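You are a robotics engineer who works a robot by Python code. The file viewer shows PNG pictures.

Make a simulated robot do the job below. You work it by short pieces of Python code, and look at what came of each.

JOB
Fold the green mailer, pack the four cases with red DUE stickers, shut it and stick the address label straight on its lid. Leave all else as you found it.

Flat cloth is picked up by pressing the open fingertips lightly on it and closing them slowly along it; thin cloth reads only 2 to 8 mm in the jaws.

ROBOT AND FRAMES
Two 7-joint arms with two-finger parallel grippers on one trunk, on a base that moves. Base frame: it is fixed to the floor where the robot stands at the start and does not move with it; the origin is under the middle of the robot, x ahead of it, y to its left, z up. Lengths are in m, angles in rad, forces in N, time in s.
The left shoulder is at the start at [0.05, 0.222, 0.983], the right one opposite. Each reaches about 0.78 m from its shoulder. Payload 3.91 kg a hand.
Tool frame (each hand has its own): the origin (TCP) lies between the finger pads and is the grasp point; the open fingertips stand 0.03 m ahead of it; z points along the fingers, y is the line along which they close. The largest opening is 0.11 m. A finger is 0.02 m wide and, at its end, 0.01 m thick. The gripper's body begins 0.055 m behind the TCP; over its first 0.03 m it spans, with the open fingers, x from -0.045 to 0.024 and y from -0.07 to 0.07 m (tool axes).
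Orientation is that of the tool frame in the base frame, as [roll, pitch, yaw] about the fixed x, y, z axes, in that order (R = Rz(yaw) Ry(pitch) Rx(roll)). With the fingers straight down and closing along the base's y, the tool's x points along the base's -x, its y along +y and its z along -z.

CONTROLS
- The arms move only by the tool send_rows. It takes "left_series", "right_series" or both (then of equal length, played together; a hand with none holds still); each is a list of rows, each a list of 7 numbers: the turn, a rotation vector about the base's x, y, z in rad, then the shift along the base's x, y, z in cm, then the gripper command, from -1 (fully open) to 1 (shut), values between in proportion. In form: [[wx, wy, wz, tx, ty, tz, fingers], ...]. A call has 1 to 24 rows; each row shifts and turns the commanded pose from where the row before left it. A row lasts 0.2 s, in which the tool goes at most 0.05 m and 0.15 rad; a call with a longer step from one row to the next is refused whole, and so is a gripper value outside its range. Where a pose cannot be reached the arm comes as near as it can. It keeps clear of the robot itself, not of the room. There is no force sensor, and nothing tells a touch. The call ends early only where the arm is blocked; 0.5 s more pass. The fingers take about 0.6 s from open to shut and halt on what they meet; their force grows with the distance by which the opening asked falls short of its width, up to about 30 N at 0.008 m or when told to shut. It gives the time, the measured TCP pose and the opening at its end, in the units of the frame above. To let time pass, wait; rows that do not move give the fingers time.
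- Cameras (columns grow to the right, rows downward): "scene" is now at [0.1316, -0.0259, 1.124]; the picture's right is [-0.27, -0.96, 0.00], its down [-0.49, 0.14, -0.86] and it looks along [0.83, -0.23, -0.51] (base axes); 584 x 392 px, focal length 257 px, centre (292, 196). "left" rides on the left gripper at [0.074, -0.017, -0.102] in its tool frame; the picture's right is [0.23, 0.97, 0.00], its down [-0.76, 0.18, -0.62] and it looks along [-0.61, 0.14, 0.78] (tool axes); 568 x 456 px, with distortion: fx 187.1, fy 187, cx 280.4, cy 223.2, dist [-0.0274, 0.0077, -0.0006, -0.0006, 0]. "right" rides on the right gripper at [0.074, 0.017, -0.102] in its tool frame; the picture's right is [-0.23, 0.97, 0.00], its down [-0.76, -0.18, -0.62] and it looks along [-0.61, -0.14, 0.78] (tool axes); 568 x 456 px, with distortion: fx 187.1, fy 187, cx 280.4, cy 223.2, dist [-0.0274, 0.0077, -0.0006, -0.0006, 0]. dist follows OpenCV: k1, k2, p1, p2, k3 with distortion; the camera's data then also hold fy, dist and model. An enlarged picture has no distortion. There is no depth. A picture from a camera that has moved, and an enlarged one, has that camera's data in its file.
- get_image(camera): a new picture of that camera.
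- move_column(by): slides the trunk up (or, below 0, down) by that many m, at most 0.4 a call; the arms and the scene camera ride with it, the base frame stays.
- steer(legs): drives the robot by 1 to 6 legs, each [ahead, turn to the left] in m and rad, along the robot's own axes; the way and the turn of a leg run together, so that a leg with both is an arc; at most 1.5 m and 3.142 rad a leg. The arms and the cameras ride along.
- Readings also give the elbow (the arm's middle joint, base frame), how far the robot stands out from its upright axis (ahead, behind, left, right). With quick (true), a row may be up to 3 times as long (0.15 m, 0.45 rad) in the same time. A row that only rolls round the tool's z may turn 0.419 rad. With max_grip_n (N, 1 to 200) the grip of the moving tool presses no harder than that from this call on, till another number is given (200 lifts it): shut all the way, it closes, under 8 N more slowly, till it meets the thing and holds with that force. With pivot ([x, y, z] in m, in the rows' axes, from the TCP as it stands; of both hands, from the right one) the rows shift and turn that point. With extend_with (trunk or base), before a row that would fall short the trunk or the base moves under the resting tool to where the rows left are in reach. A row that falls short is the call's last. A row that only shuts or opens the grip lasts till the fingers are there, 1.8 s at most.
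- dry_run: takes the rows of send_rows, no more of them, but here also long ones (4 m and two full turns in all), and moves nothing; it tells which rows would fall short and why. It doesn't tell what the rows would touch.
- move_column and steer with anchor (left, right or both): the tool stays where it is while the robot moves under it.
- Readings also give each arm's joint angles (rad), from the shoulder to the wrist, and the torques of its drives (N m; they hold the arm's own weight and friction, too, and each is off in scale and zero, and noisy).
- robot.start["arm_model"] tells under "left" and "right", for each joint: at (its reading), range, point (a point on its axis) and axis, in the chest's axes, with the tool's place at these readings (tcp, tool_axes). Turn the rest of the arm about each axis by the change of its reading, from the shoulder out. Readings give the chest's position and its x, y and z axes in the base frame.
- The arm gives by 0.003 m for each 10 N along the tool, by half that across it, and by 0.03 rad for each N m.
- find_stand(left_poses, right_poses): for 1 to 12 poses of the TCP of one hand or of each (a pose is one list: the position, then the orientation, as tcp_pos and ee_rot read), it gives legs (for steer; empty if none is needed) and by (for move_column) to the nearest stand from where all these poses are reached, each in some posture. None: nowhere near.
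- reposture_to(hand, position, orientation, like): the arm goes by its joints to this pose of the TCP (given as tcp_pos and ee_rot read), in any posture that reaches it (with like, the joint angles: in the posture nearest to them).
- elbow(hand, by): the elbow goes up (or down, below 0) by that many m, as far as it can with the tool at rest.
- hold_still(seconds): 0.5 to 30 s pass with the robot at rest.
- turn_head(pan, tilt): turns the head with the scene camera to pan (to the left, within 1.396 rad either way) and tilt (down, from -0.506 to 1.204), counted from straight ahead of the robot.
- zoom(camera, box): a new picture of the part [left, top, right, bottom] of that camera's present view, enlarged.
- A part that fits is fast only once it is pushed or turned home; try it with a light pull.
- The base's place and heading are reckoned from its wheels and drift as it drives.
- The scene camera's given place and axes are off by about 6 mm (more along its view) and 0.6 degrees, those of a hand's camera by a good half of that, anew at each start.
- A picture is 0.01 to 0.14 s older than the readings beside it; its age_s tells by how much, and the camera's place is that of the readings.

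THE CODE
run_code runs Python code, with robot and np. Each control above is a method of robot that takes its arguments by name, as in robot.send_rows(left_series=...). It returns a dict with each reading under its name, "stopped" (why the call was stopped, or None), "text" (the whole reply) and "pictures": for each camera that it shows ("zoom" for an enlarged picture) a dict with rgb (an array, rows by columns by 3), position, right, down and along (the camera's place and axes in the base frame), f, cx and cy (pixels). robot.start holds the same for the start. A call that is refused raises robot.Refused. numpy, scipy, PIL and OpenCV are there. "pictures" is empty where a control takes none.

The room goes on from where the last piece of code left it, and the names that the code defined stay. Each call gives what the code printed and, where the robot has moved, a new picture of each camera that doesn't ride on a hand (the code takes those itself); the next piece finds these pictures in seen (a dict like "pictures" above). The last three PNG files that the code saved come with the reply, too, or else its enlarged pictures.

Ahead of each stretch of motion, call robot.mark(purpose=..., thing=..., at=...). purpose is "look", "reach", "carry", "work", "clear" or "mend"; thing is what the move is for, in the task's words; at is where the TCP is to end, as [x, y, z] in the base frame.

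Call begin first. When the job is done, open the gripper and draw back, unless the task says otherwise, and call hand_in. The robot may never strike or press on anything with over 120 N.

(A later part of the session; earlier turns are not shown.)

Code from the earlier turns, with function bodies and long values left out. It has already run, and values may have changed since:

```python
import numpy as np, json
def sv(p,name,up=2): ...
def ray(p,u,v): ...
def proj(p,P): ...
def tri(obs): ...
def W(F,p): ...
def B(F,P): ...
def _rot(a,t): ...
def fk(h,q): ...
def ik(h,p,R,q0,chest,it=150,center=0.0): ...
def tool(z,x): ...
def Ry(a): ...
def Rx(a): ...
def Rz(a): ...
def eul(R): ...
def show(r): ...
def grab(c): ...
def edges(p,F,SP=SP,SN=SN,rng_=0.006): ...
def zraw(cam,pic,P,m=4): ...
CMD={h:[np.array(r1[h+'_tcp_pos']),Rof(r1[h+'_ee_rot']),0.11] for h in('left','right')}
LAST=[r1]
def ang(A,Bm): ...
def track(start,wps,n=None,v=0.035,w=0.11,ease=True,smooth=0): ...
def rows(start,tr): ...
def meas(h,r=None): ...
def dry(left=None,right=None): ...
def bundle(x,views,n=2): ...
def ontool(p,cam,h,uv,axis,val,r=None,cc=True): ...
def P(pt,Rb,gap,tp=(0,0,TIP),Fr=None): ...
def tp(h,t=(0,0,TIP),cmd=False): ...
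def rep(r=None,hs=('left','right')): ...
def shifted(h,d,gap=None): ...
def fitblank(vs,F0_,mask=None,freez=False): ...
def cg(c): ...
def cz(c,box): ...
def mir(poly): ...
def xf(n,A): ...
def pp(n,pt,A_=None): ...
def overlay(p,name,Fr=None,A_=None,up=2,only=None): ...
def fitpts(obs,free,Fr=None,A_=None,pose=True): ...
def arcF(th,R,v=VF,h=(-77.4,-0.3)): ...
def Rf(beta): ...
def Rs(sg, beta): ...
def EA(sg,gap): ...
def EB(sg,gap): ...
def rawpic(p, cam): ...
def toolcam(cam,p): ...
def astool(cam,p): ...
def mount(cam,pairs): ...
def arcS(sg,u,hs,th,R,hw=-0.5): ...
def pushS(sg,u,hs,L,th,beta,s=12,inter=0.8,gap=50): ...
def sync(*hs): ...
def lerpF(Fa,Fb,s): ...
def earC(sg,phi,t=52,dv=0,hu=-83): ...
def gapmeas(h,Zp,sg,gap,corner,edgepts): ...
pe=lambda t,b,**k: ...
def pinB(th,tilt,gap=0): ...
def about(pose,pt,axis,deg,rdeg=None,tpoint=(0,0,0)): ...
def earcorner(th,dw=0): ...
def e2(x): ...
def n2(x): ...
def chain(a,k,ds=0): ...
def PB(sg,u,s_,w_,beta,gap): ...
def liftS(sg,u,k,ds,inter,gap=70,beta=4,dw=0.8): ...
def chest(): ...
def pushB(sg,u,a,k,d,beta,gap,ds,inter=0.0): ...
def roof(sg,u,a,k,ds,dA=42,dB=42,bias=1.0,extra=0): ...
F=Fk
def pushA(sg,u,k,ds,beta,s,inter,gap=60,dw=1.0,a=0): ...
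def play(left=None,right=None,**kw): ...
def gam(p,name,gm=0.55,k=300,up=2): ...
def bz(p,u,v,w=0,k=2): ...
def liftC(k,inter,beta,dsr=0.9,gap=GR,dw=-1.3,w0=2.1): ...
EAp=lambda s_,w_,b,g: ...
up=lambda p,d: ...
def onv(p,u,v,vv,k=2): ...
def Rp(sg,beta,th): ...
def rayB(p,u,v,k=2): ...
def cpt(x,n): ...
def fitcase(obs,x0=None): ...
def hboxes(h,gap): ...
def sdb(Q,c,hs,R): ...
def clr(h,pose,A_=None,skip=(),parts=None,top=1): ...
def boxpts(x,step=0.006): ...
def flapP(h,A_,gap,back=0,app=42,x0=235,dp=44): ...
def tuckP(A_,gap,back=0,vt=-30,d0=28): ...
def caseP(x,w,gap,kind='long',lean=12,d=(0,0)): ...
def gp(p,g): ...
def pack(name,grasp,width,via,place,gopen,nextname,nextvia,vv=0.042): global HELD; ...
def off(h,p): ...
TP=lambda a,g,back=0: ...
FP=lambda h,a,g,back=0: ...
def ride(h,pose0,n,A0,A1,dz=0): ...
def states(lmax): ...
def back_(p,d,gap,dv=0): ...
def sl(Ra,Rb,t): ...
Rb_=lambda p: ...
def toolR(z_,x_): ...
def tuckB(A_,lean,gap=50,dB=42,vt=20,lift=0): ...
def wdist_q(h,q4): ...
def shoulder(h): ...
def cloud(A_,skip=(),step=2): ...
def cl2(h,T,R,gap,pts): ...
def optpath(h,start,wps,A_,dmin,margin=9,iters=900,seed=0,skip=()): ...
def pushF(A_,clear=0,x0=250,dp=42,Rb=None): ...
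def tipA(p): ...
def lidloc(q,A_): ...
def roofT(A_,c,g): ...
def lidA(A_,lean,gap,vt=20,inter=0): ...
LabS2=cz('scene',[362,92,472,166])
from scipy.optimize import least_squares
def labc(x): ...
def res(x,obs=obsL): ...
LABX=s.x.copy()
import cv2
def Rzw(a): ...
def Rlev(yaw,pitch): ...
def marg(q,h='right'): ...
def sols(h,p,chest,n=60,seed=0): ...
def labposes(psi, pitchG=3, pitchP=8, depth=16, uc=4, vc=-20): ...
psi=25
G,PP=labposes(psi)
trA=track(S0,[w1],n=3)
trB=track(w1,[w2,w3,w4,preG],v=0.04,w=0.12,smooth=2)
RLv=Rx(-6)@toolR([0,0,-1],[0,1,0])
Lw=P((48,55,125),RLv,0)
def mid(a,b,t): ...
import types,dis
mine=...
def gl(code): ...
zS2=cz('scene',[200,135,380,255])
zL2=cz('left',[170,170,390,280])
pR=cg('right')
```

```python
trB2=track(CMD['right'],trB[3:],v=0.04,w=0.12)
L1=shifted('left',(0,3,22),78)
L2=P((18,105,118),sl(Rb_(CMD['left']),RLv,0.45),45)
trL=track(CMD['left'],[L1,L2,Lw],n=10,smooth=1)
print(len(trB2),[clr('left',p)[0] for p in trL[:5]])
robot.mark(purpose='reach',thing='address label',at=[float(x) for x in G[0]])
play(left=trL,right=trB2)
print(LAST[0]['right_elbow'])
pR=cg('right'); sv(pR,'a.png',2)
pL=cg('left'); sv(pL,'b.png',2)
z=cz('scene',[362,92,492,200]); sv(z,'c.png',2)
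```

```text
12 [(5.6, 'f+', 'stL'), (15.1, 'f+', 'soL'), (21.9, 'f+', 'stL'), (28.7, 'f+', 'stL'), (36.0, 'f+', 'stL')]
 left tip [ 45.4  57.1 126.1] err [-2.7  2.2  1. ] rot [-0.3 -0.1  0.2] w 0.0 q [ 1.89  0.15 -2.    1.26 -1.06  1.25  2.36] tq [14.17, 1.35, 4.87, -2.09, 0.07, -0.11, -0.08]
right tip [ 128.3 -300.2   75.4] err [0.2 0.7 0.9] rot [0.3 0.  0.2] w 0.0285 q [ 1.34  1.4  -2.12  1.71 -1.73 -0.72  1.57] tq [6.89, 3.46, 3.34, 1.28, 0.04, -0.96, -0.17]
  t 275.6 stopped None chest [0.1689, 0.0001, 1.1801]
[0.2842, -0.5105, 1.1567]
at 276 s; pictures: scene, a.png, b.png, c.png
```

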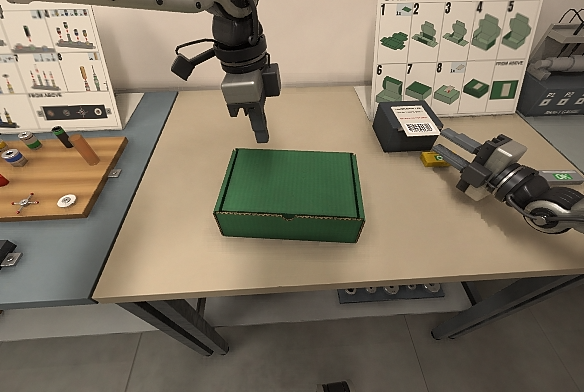

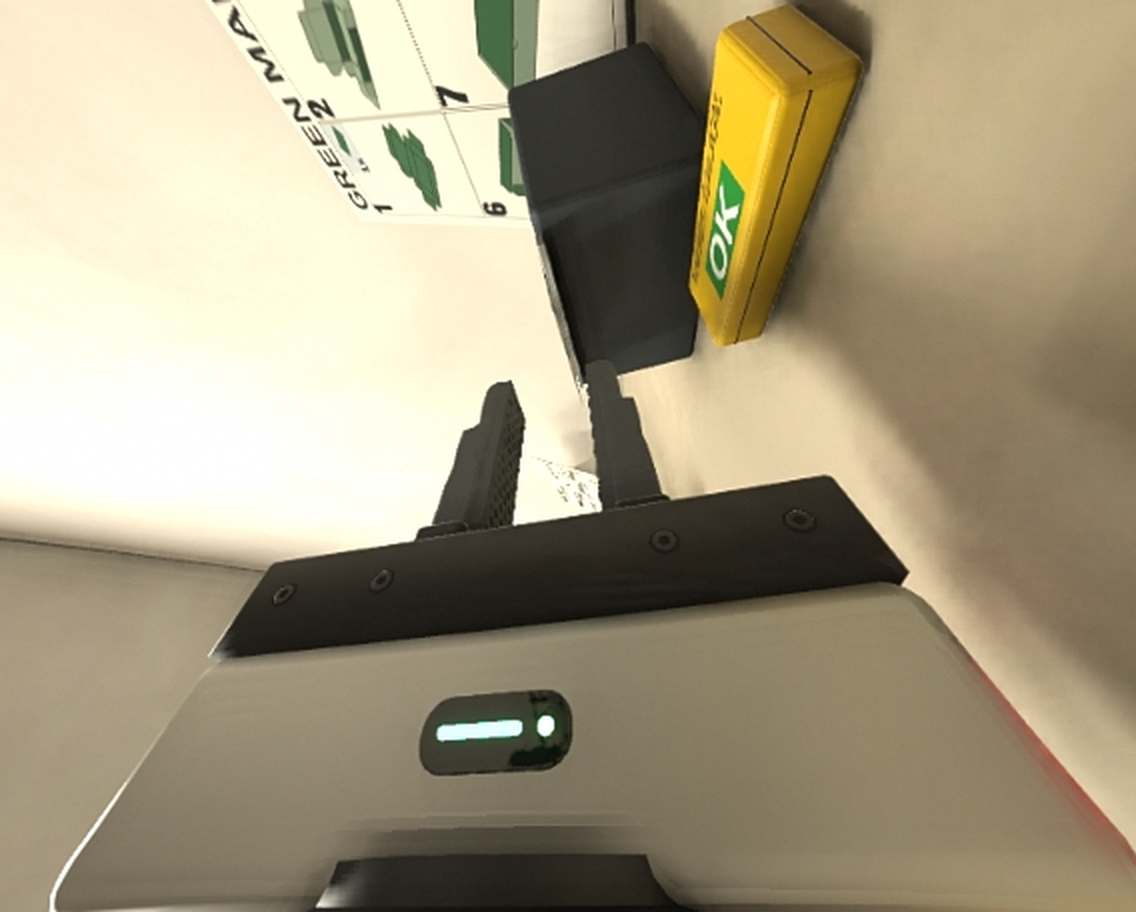

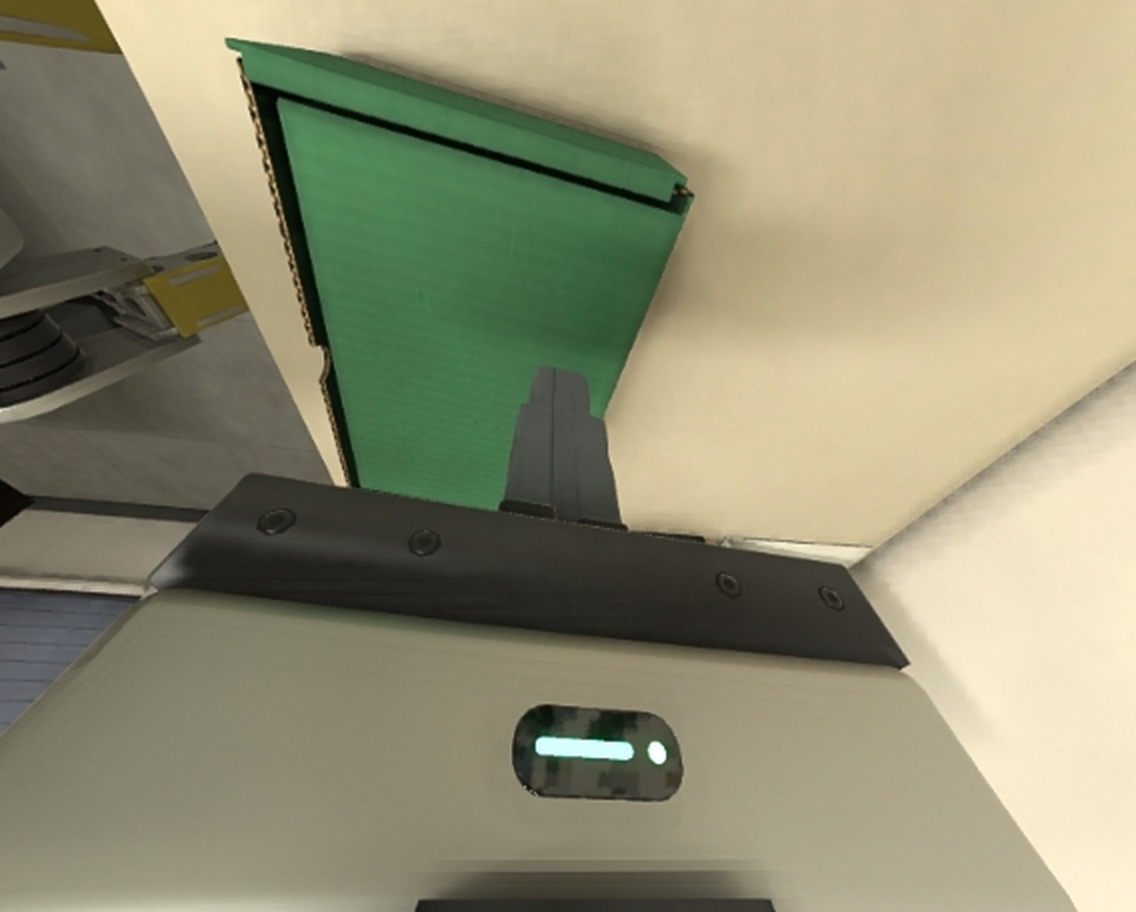

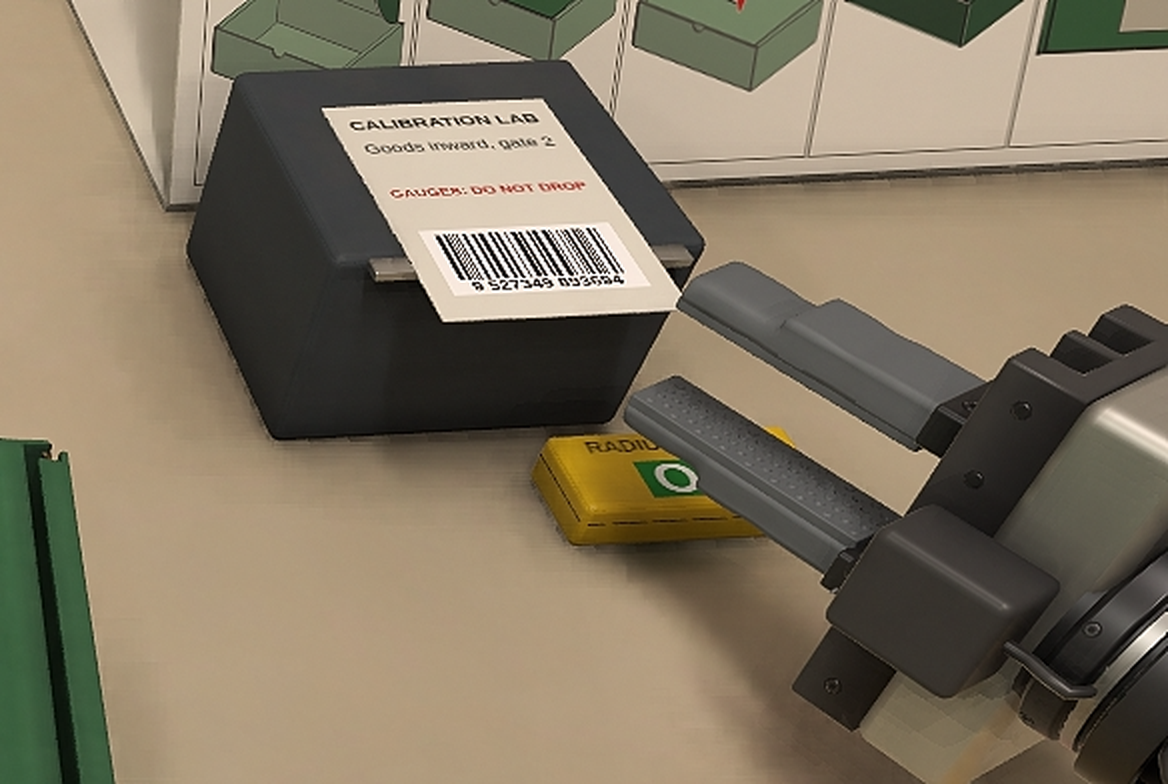

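```python
zR=cz('right',[235,100,335,210])
def dots(p,pts,name,up=2,lines=None):
    im=cv2.resize(np.ascontiguousarray(p['rgb']),None,fx=up,fy=up,interpolation=cv2.INTER_CUBIC)
    uv={}
    for k,X in pts.items():
        a=np.ravel(proj(p,np.array(X)))[:2]*up; uv[k]=a
        cv2.circle(im,(int(a[0]),int(a[1])),5,(255,0,0),1); cv2.putText(im,k,(int(a[0])+7,int(a[1])),0,0.5,(255,0,0),1)
    from PIL import Image; Image.fromarray(im).save(name); return uv
C=labc(LABX)
print(dots(zR,C,'a.png'))
sv(zR,'b.png',2)
print(zR['position'])
```

```text
{'FL': array([606.1808, 873.9096]), 'FR': array([473.4635, 478.2766]), 'BL': array([490.472 , 319.3586]), 'BR': array([ 353.4825, -160.1117])}
[ 0.5865 -0.4887  0.9273]
at 276 s; pictures: a.png, b.png
```

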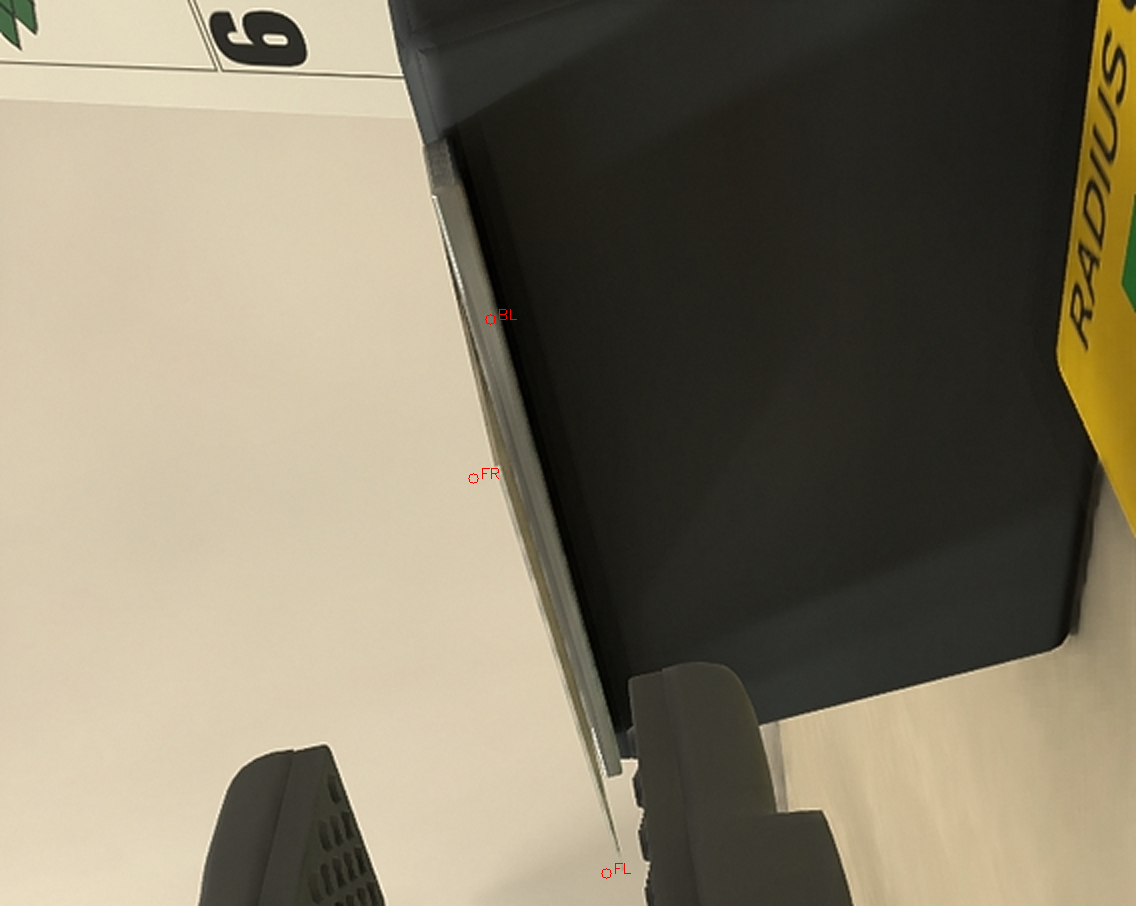

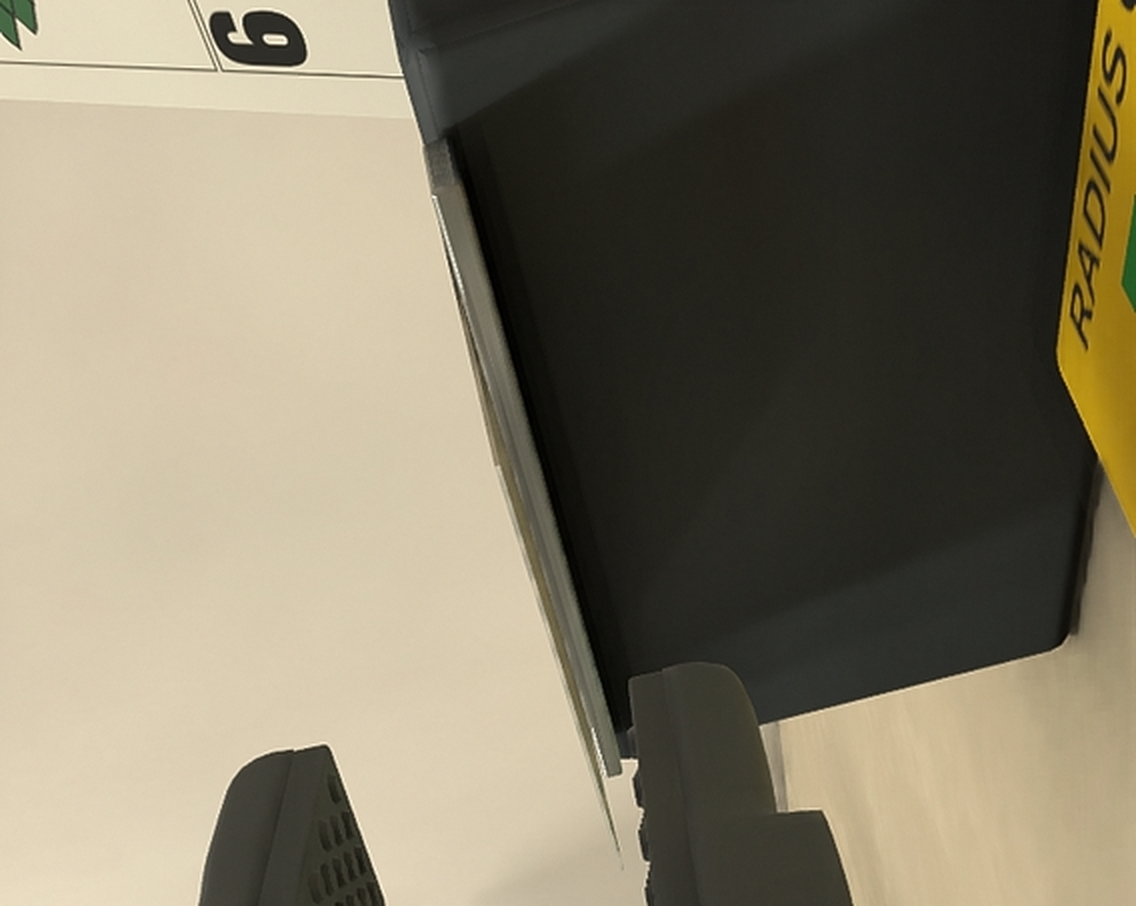

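```python
a=tri([(zR,497/2,465/2),(LabS2,843/2,454/2)]); b=tri([(zR,623/2,868/2),(LabS2,482/2,473/2)])
print(a,b,C['FR'],C['FL'])
for k,(u_,v_) in {'FR':(497,465),'FL':(623,868)}.items():
    o_,d_=ray(zR,u_/2,v_/2); t_=((C[k]-o_)[:2]@d_[:2])/(d_[:2]@d_[:2]); print(k,o_+d_*t_)
```

```text
(array([ 0.7052, -0.3899,  0.9371]), [0.0012, 0.0012]) (array([ 0.709 , -0.3143,  0.937 ]), [0.0011, 0.0011]) [ 0.7039 -0.3894  0.9386] [ 0.7083 -0.3138  0.9386]
FR [ 0.7042 -0.3899  0.9361]
FL [ 0.7085 -0.3139  0.9361]
at 276 s; pictures: none, as the robot has not moved
```

```python
G2=[G[0]+np.array([0,0,-0.0018]),G[1],0.016]
tr=track(CMD['right'],[G2],n=4)
play(right=tr)
robot.mark(purpose='reach',thing='address label',at=[float(x) for x in G2[0]])
play(right=[gp(G2,0)],max_grip_n=20)
zR=cz('right',[215,100,345,250]); sv(zR,'a.png',2)
zG=cz('scene',[362,92,472,166]); sv(zG,'b.png',2)
mG=meas('right'); print(mG)
```

```text
left tip [ 45.3  57.2 126.1] err [-2.7  2.3  1. ] rot [-0.3 -0.1  0.2] w 0.0 q [ 1.89  0.15 -2.    1.26 -1.06  1.25  2.36] tq [13.91, 0.77, 5.15, -1.99, 0.03, -0.09, -0.03]
right tip [ 165.5 -276.1   72. ] err [-0.6  0.5  1.2] rot [ 0.3 -0.1  0.2] w 0.0167 q [ 1.32  1.26 -2.08  1.6  -1.65 -0.7   1.56] tq [8.4, 3.3, 3.67, 0.81, 0.04, -0.97, -0.17]
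  t 276.8 stopped None chest [0.1688, 0.0001, 1.1801]
 left tip [ 45.1  57.1 126.2] err [-2.9  2.3  1.1] rot [-0.3 -0.1  0.2] w 0.0 q [ 1.89  0.15 -2.    1.26 -1.06  1.25  2.36] tq [13.91, 0.82, 4.97, -2.05, 0.02, -0.15, 0.01]
right tip [ 165.3 -276.3   72.5] err [-0.8  0.4  1.7] rot [ 0.2 -0.1  0.2] w 0.0005 q [ 1.32  1.26 -2.08  1.6  -1.65 -0.7   1.56] tq [8.2, 2.89, 3.81, 0.24, 0.08, -0.98, -0.14]
  t 277.6 stopped None chest [0.1686, 0.0002, 1.1801]
(array([ 0.6972, -0.3616,  0.9397]), array([[ 0.3725, -0.049 ,  0.9267],
       [-0.9277,  0.0062,  0.3732],
       [-0.024 , -0.9988, -0.0432]]))
at 278 s; pictures: scene, a.png, b.png
```

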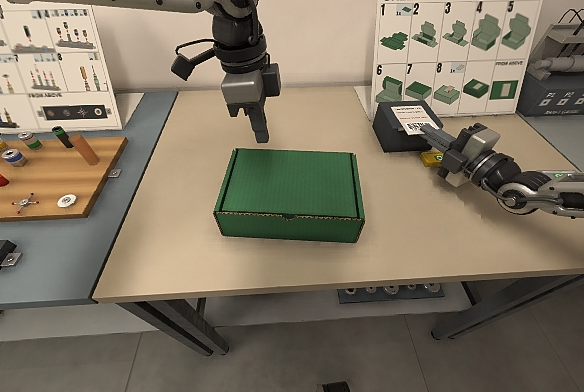

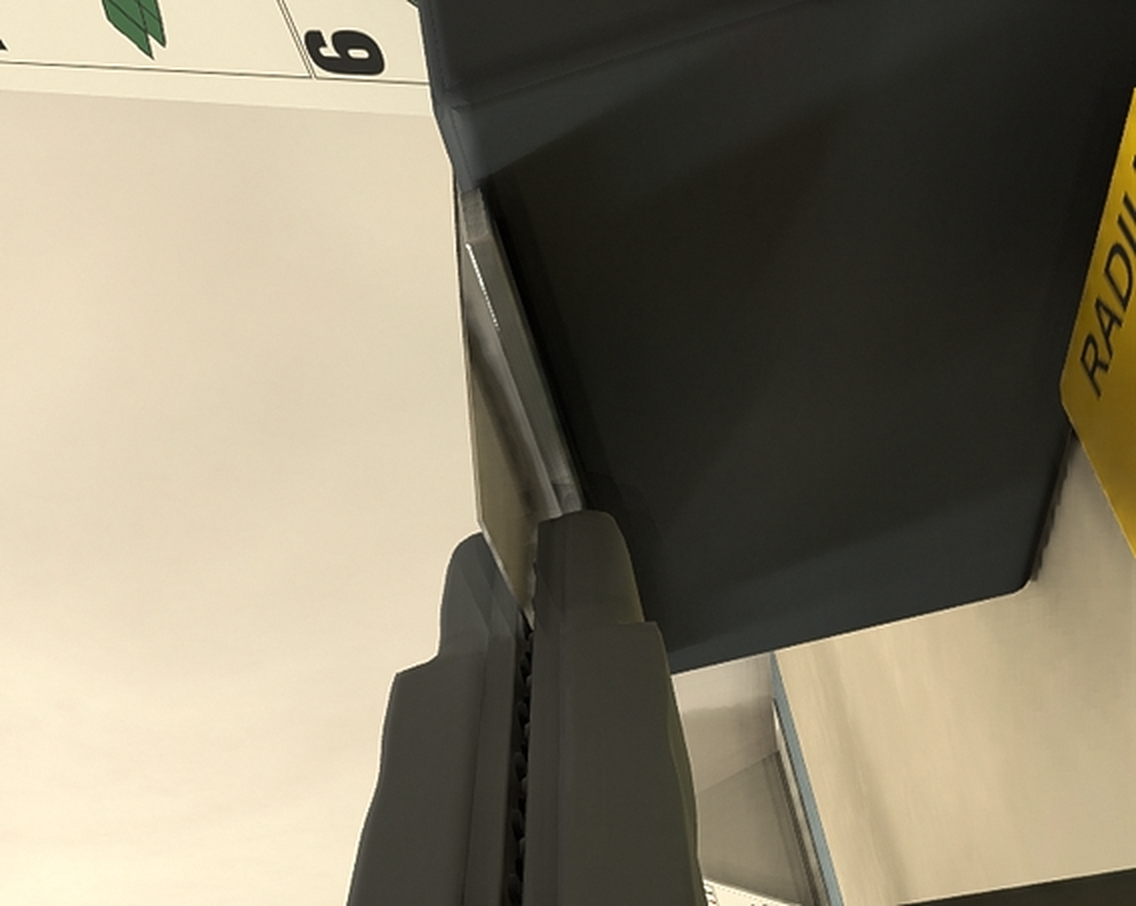

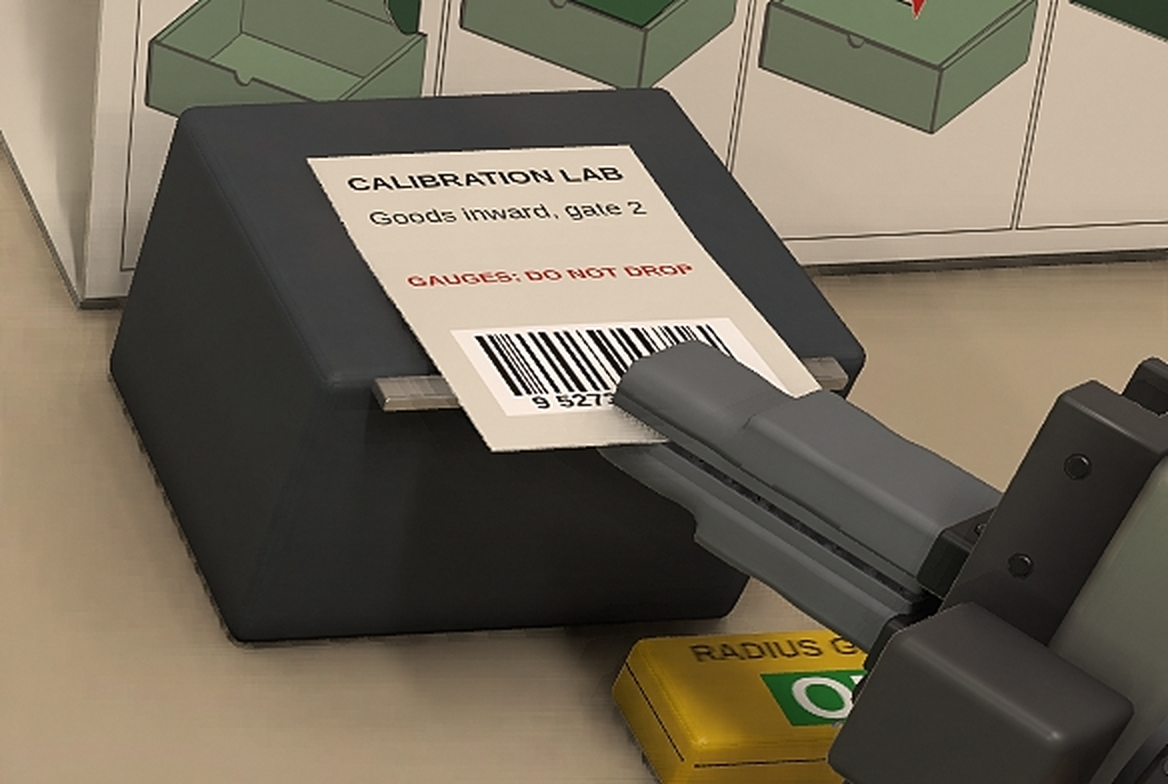

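```python
robot.mark(purpose='carry',thing='address label',at=[float(x) for x in PP[0]])
g=CMD['right']
p1=[g[0]+np.array([0.0,0,0.012]),g[1],0]
p2=[g[0]+np.array([-0.012,0.004,0.036]),g[1],0]
play(right=track(g,[p1,p2],n=6,smooth=1))
zR=cz('right',[200,40,360,250]); sv(zR,'a.png',2)
zG2=cz('scene',[352,72,482,166]); sv(zG2,'b.png',2)
```

```text
left tip [ 45.2  57.3 126.1] err [-2.8  2.4  1. ] rot [-0.3 -0.1  0.2] w 0.0 q [ 1.89  0.15 -2.    1.26 -1.06  1.25  2.36] tq [13.97, 1.17, 5.0, -1.92, 0.05, -0.08, -0.01]
right tip [ 153.4 -275.1  108.8] err [-0.2 -0.1  2. ] rot [ 0.3 -0.1  0.2] w 0.0005 q [ 1.38  1.36 -2.04  1.74 -1.64 -0.59  1.51] tq [7.09, 2.41, 3.89, 0.67, -0.12, -1.08, -0.1]
  t 279.2 stopped None chest [0.1688, 0.0001, 1.1801]
at 279 s; pictures: scene, a.png, b.png
```

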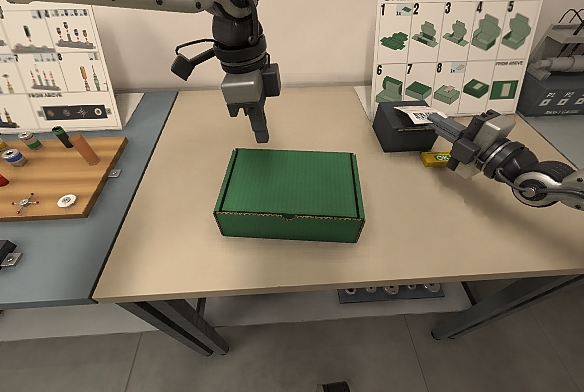

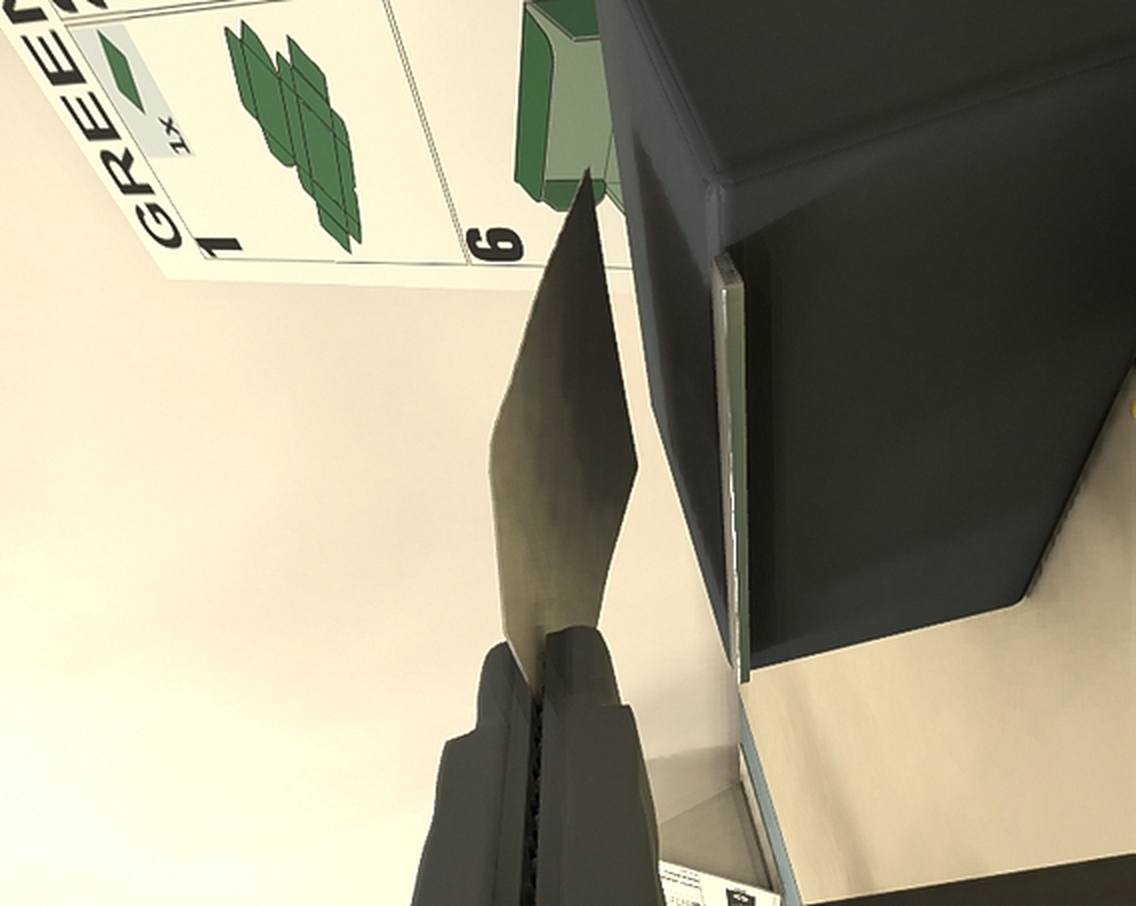

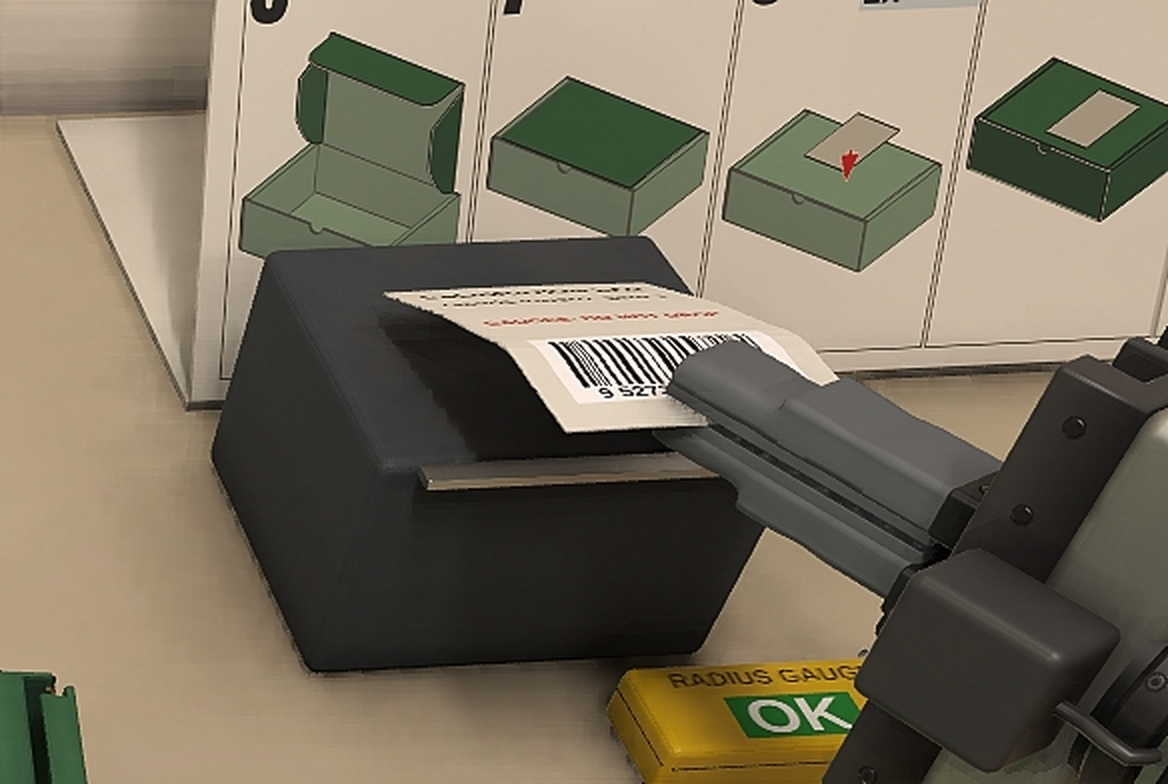

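```python
mH=meas('right')
Rrel0=Rlev(np.radians(psi),0)   # tool axes in the label-root frame
def labpts(x,pose):
    # x: dx,dy (mm, label near-edge middle from fingertips), yaw, a1,a2 (deg), s1,s2 (mm), dz, pitch
    dx,dy,yw,a1,a2,s1,s2,dz,pt=x
    Rl=pose[1]@Rrel0.T@Rz(yw)@Ry(pt)
    o_=pose[0]+pose[1][:,2]*0.026+pose[1]@Rrel0.T@np.array([dx,dy,dz])/1000
    c=[o_]; 
    for L_,a_ in ((s1,0),(s2,a1),(115-s1-s2,a1+a2)):
        c.append(c[-1]+Rl@Ry(a_)@np.array([L_/1000,0,0]))
    out={}
    for i,k in enumerate(('F','1','2','B')):
        out[k+'L']=c[i]+Rl[:,1]*0.038; out[k+'R']=c[i]-Rl[:,1]*0.038; out[k+'M']=c[i]
    return out
def fitlab(obs,pose,x0,free):
    def rs(y):
        x=np.array(x0,float); x[free]=y; Cc=labpts(x,pose); r_=[]
        for p,k,u,v in obs:
            o_,d=ray(p,u/2,v/2); e=Cc[k]-o_; r_+=list((e-d*(e@d))*1000)
        return np.array(r_)
    s_=least_squares(rs,np.array(x0,float)[free]); x=np.array(x0,float); x[free]=s_.x
    return x,np.round(np.linalg.norm(s_.fun.reshape(-1,3),axis=1),1)
x0=[-16,0,0,17,4,38.3,38.3,0,0]
oR=[(zR,'BR',589,168),(zR,'BL',637,466),(zR,'FR',505,635),(zR,'1R',491,450)]
oS=[(zG2,'FL',565,432),(zG2,'1L',510,349),(zG2,'BL',383,293),(zG2,'BR',645,281)]
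for ob in (oR,oS,oR+oS):
    x,e=fitlab(ob,mH,x0,[0,1,2,3,4,7,8] if len(ob)>4 else [0,1,2,3,4]); print(np.round(x,1),e)
LX=x
Cc=labpts(LX,mH)
dots(zR,{k:v for k,v in Cc.items() if k[1]!='M'},'a.png'); dots(zG2,{k:v for k,v in Cc.items() if k[1]!='M'},'b.png')
for k in ('FM','1M','2M','BM'): print(k,np.round(Cc[k],4))
```

```text
[-15.4   1.1   0.2  18.5   0.   38.3  38.3   0.    0. ] [0.2 0.2 0.3 0.3]
[-10.9  -2.9  -0.2  17.8  -0.   38.3  38.3   0.    0. ] [0.4 0.5 0.6 0.5]
[-15.2   0.3  -0.1  11.8  13.5  38.3  38.3   1.3  -0.2] [2.2 1.8 1.2 1.6 1.3 1.8 1.5 2.3]
FM [ 0.6947 -0.3474  0.9769]
1M [ 0.7329 -0.3495  0.9752]
2M [ 0.7699 -0.3516  0.9656]
BM [ 0.8038 -0.3534  0.9476]
at 279 s; pictures: a.png, b.png
```

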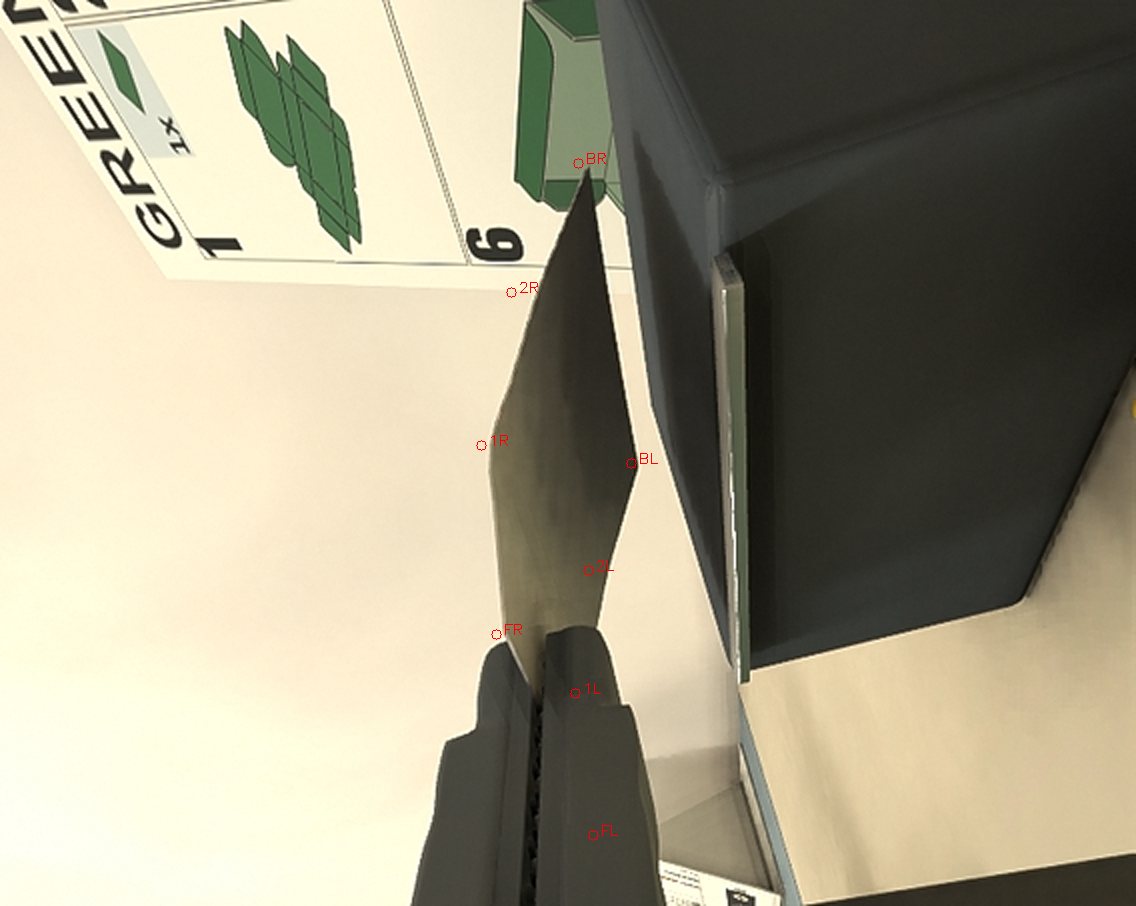

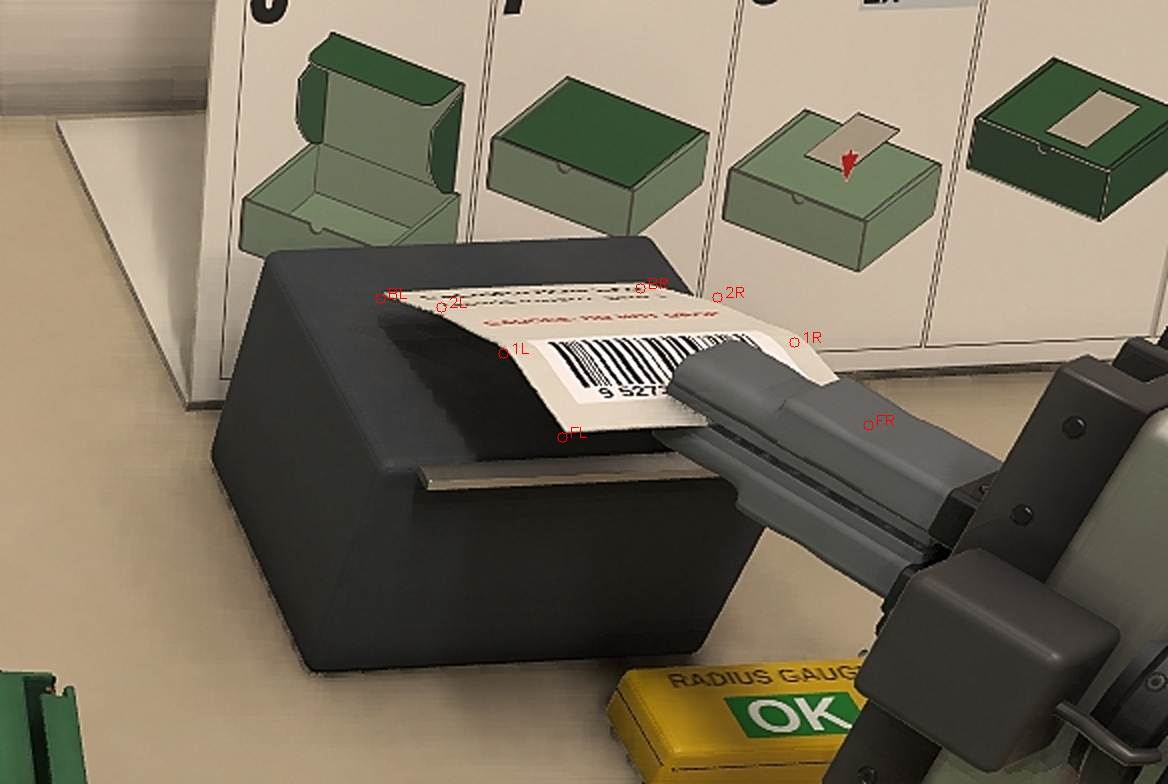

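```python
LX=np.array([-15.4,1.1,0.2,18.5,0,38.3,38.3,0,0])
def placepose(pitch,tipw,ufar,vc,x,dyaw=0):
    Rroot=F['R']@Rz(dyaw)@Ry(pitch)@Rz(-x[2]); R_=Rroot@Rrel0
    p=[np.zeros(3),R_,0.0]; Cc=labpts(x,p)
    far=F['R'].T@Cc['BM']*1000; tip=F['R'].T@(R_[:,2]*0.026)*1000
    return [W(F,np.array([ufar-far[0],vc-far[1],tipw-tip[2]])/1000),R_,0.0]
Hv=placepose(3,72.5+29.5+7,61.5,-20,LX)
Cc=labpts(LX,Hv); print({k:np.round(B(F,v)*1000,1) for k,v in Cc.items()})
g=CMD['right']
c1=[g[0]+np.array([-0.035,0.035,0.014]),sl(g[1],Hv[1],0.1),0]
c2=[Hv[0]+np.array([0.012,-0.075,0.016]),sl(g[1],Hv[1],0.8),0]
trC=track(g,[c1,c2,Hv],v=0.035,smooth=2)
print(len(trC)); 
for p in trC: print(np.round(B(F,p[0])*1000),np.round(B(F,labpts(LX,p)['BM'])*1000),clr('right',p))
dry(right=trC)
```

```text
{'FL': array([-48.1,  18. , 109.8]), 'FR': array([-48.1, -58. , 109.8]), 'FM': array([-48.1, -20. , 109.8]), '1L': array([ -9.9,  18. , 107.8]), '1R': array([ -9.9, -58. , 107.8]), '1M': array([ -9.9, -20. , 107.8]), '2L': array([25.8, 18. , 93.8]), '2R': array([ 25.8, -58. ,  93.8]), '2M': array([ 25.8, -20. ,  93.8]), 'BL': array([61.5, 18. , 79.7]), 'BR': array([ 61.5, -58. ,  79.7]), 'BM': array([ 61.5, -20. ,  79.7])}
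11
[ 115. -277.  113.] [ 231. -250.   83.] [(24.1, 'f+', 'disp')]
[  96. -261.  118.] [ 212. -234.   88.] [(38.6, 'f+', 'disp')]
[  75. -238.  122.] [ 191. -214.   91.] [(54.3, 'f+', 'disp')]
[  54. -213.  123.] [ 170. -190.   93.] [(57.9, 'palm', 'table')]
[  33. -186.  124.] [ 149. -165.   93.] [(49.3, 'palm', 'soR')]
[  12. -158.  125.] [ 129. -139.   94.] [(21.0, 'palm', 'soR')]
[  -8. -131.  125.] [ 109. -114.   94.] [(-3.9, 'palm', 'soR')]
[ -26. -103.  123.] [ 91. -88.  93.] [(-1.2, 'palm', 'soR')]
[-40. -75. 119.] [ 78. -61.  89.] [(1.0, 'palm', 'soR')]
[-49. -51. 115.] [ 68. -39.  84.] [(11.3, 'palm', 'front')]
[-56. -32. 110.] [ 61. -20.  80.] [(18.3, 'palm', 'front')]
every row is in reach
at 279 s; pictures: scene
```

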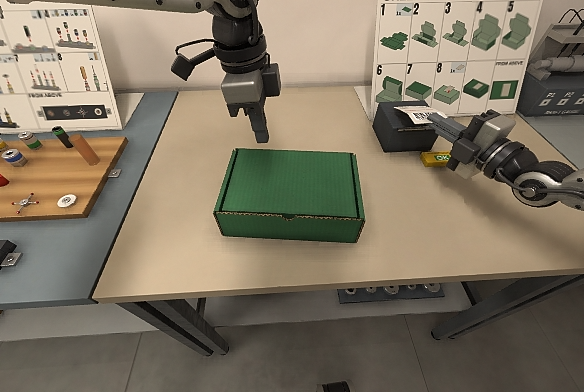

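```python
shR=np.array(LAST[0]['chest position'])+np.array([0.05,-0.2222,0])
def wd(p): return np.linalg.norm(p[0]-p[1][:,2]*0.19-shR)*1000
def BP(u,v,w,t): return [W(F,np.array([u,v,w])/1000),sl(g[1],Hv[1],t),0.0]
wps=[BP(108,-255,128,0.15),BP(55,-165,152,0.6),BP(0,-88,152,0.95),BP(-45,-48,140,1),Hv]
trC=track(g,wps,v=0.036,smooth=1)
print(len(trC)); 
for p in trC: print(np.round(B(F,p[0])*1000),np.round(B(F,labpts(LX,p)['BM'])*1000),clr('right',p),round(wd(p)))
for a_,b_ in zip(trC[:-1],trC[1:]): print(clr('right',mid(a_,b_,0.5))[0][0],end=' ')
dry(right=trC)
```

```text
11
[ 122. -274.  116.] [ 237. -247.   86.] [(23.3, 'f+', 'disp')] 389
[ 107. -253.  127.] [ 223. -227.   96.] [(36.8, 'f+', 'disp')] 363
[  90. -224.  136.] [ 206. -201.  106.] [(51.5, 'f+', 'disp')] 335
[  72. -194.  144.] [ 189. -173.  114.] [(58.0, 'palm', 'soR')] 308
[  54. -164.  150.] [ 171. -146.  120.] [(28.6, 'palm', 'soR')] 285
[  33. -135.  152.] [ 151. -119.  121.] [(11.7, 'palm', 'stR')] 266
[  12. -106.  151.] [130. -92. 121.] [(9.7, 'palm', 'stR')] 253
[-11. -80. 148.] [106. -67. 118.] [(5.9, 'palm', 'stR')] 246
[-34. -57. 139.] [ 84. -45. 109.] [(-1.0, 'palm', 'front')] 246
[-49. -41. 125.] [ 69. -29.  94.] [(11.6, 'palm', 'front')] 254
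[-56. -32. 110.] [ 61. -20.  80.] [(18.3, 'palm', 'front')] 266
30.0 43.9 62.3 42.9 16.2 10.5 7.8 1.5 4.5 15.0 every row is in reach
at 279 s; pictures: scene
```

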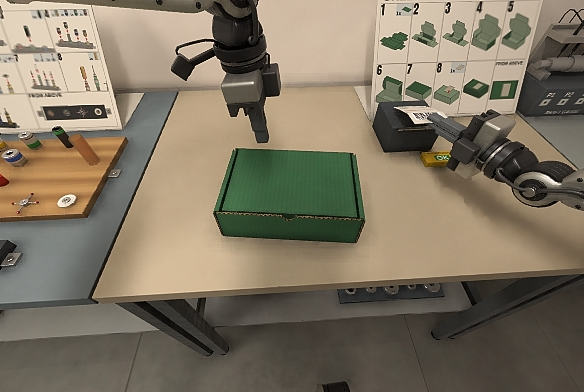

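```python
Hv=placepose(9,72.5+39+7,61.5,-20,LX)
wps=[BP(108,-255,128,0.15),BP(58,-165,153,0.55),BP(10,-88,157,0.85),BP(-46,-40,152,1),Hv]
trC=track(g,wps,v=0.034,smooth=1)
print(len(trC)); 
for p in trC: print(np.round(B(F,p[0])*1000),np.round(B(F,labpts(LX,p)['BM'])*1000),clr('right',p),round(wd(p)))
for a_,b_ in zip(trC[:-1],trC[1:]): print(clr('right',mid(a_,b_,0.5))[0][0],end=' ')
dry(right=trC)
```

```text
12
[ 122. -276.  116.] [ 238. -249.   85.] [(22.6, 'f+', 'disp')] 390
[ 109. -256.  126.] [ 225. -230.   93.] [(35.0, 'f+', 'disp')] 366
[  94. -230.  135.] [ 209. -206.  101.] [(47.6, 'f+', 'disp')] 339
[  79. -202.  143.] [ 194. -180.  107.] [(66.8, 'palm', 'soR')] 313
[  63. -174.  149.] [ 178. -154.  113.] [(40.1, 'palm', 'soR')] 290
[  46. -146.  153.] [ 161. -128.  115.] [(20.6, 'palm', 'stR')] 271
[  29. -118.  155.] [ 144. -102.  116.] [(19.4, 'palm', 'stR')] 257
[ 10. -92. 156.] [124. -77. 115.] [(19.0, 'palm', 'stR')] 245
[-13. -69. 155.] [101. -55. 113.] [(16.9, 'palm', 'stR')] 236
[-34. -50. 149.] [ 80. -37. 107.] [(14.6, 'palm', 'front')] 232
[-47. -38. 137.] [ 67. -26.  94.] [(17.8, 'palm', 'front')] 238
[-52. -32. 122.] [ 62. -20.  80.] [(20.7, 'palm', 'front')] 248
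28.7 41.1 56.1 53.0 28.4 18.9 19.3 17.9 16.8 13.7 19.2 every row is in reach
at 279 s; pictures: scene
```

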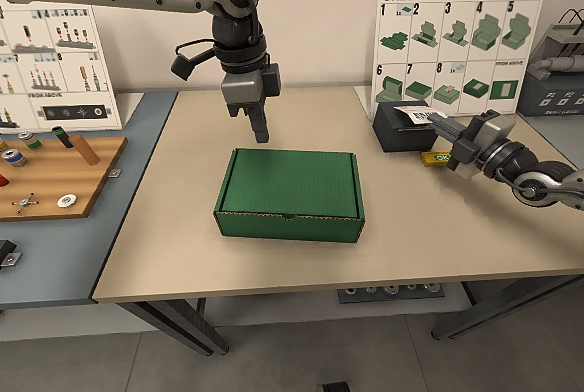

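```python
q=np.array(LAST[0]['right_joint angles']); chs=(np.array(LAST[0]['chest position']),0.002)
for p in trC:
    q,e,el=ik('right',p[0],p[1],q,chs,it=300,center=0.02); print(np.round(q,2),round(e,4),np.round(el,3))
```

```text
[ 0.98  1.4  -1.56  1.83 -1.58 -0.49  1.37] 0.0 [ 0.277 -0.512  1.142]
[ 0.81  1.42 -1.37  1.93 -1.37 -0.46  1.13] 0.0 [ 0.27  -0.513  1.138]
[ 0.72  1.4  -1.26  2.05 -1.08 -0.48  0.82] 0.0 [ 0.269 -0.512  1.133]
[ 0.68  1.37 -1.2   2.15 -0.83 -0.54  0.54] 0.0 [ 0.274 -0.51   1.124]
[ 0.65  1.31 -1.16  2.25 -0.64 -0.64  0.32] 0.0 [ 0.283 -0.505  1.111]
[ 0.63  1.23 -1.14  2.32 -0.53 -0.76  0.15] 0.0 [ 0.295 -0.496  1.091]
[ 0.59  1.12 -1.11  2.38 -0.47 -0.89  0.  ] 0.0 [ 0.309 -0.482  1.064]
[ 0.54  0.99 -1.09  2.42 -0.45 -1.02 -0.12] 0.0 [ 0.32  -0.461  1.033]
[ 0.46  0.86 -1.07  2.45 -0.49 -1.12 -0.25] 0.0 [ 0.321 -0.435  0.998]
[ 0.35  0.72 -1.04  2.47 -0.56 -1.17 -0.36] 0.0 [ 0.309 -0.405  0.963]
[ 0.23  0.63 -1.01  2.44 -0.64 -1.14 -0.43] 0.0 [ 0.288 -0.383  0.939]
[ 0.14  0.58 -0.98  2.41 -0.71 -1.08 -0.45] 0.0 [ 0.268 -0.372  0.927]
at 279 s; pictures: none, as the robot has not moved
```

```python
def yw(p,a): return [p[0],Rzw(np.radians(a))@p[1],p[2]]
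wps=[BP(108,-255,128,0.15),yw(BP(60,-163,153,0.55),-2),yw(BP(14,-84,156,0.85),-6),yw(BP(-44,-32,150,1),-6),Hv]
trC=track(g,wps,v=0.034,smooth=1)
cl=[clr('right',p)[0][0] for p in trC]+[clr('right',mid(a_,b_,0.5))[0][0] for a_,b_ in zip(trC[:-1],trC[1:])]
print(min(cl),[round(wd(p)) for p in trC],max(B(F,labpts(LX,p)['FL'])[1] for p in trC))
assert min(cl)>10
robot.mark(purpose='carry',thing='address label',at=[float(x) for x in Hv[0]])
play(right=trC)
print(LAST[0]['right_elbow'])
zS3=cz('scene',[200,125,380,255]); sv(zS3,'a.png',2)
pL3=cg('left'); sv(pL3,'b.png',2)
zR3=cz('right',[180,40,380,260]); sv(zR3,'c.png',2)
```

```text
14.5 [390, 365, 337, 311, 288, 269, 257, 249, 244, 243, 244, 248] 0.018000000000000006
 left tip [ 45.3  57.1 126.2] err [-2.8  2.2  1.1] rot [-0.3 -0.1  0.2] w 0.0 q [ 1.89  0.15 -2.    1.26 -1.06  1.25  2.36] tq [13.85, 1.45, 5.0, -2.29, -0.01, -0.11, -0.01]
right tip [-29.6 -20.8 120. ] err [-0.4  0.2  1.5] rot [ 0.  -0.1  0.3] w 0.0005 q [ 1.23  0.64 -2.05  2.4  -0.55 -1.63  0.29] tq [8.43, 1.77, 2.74, 4.51, -1.09, -0.29, -0.09]
  t 282.1 stopped None chest [0.1689, 0.0008, 1.1829]
[0.449, -0.3864, 1.0906]
at 282 s; pictures: scene, a.png, b.png, c.png
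```

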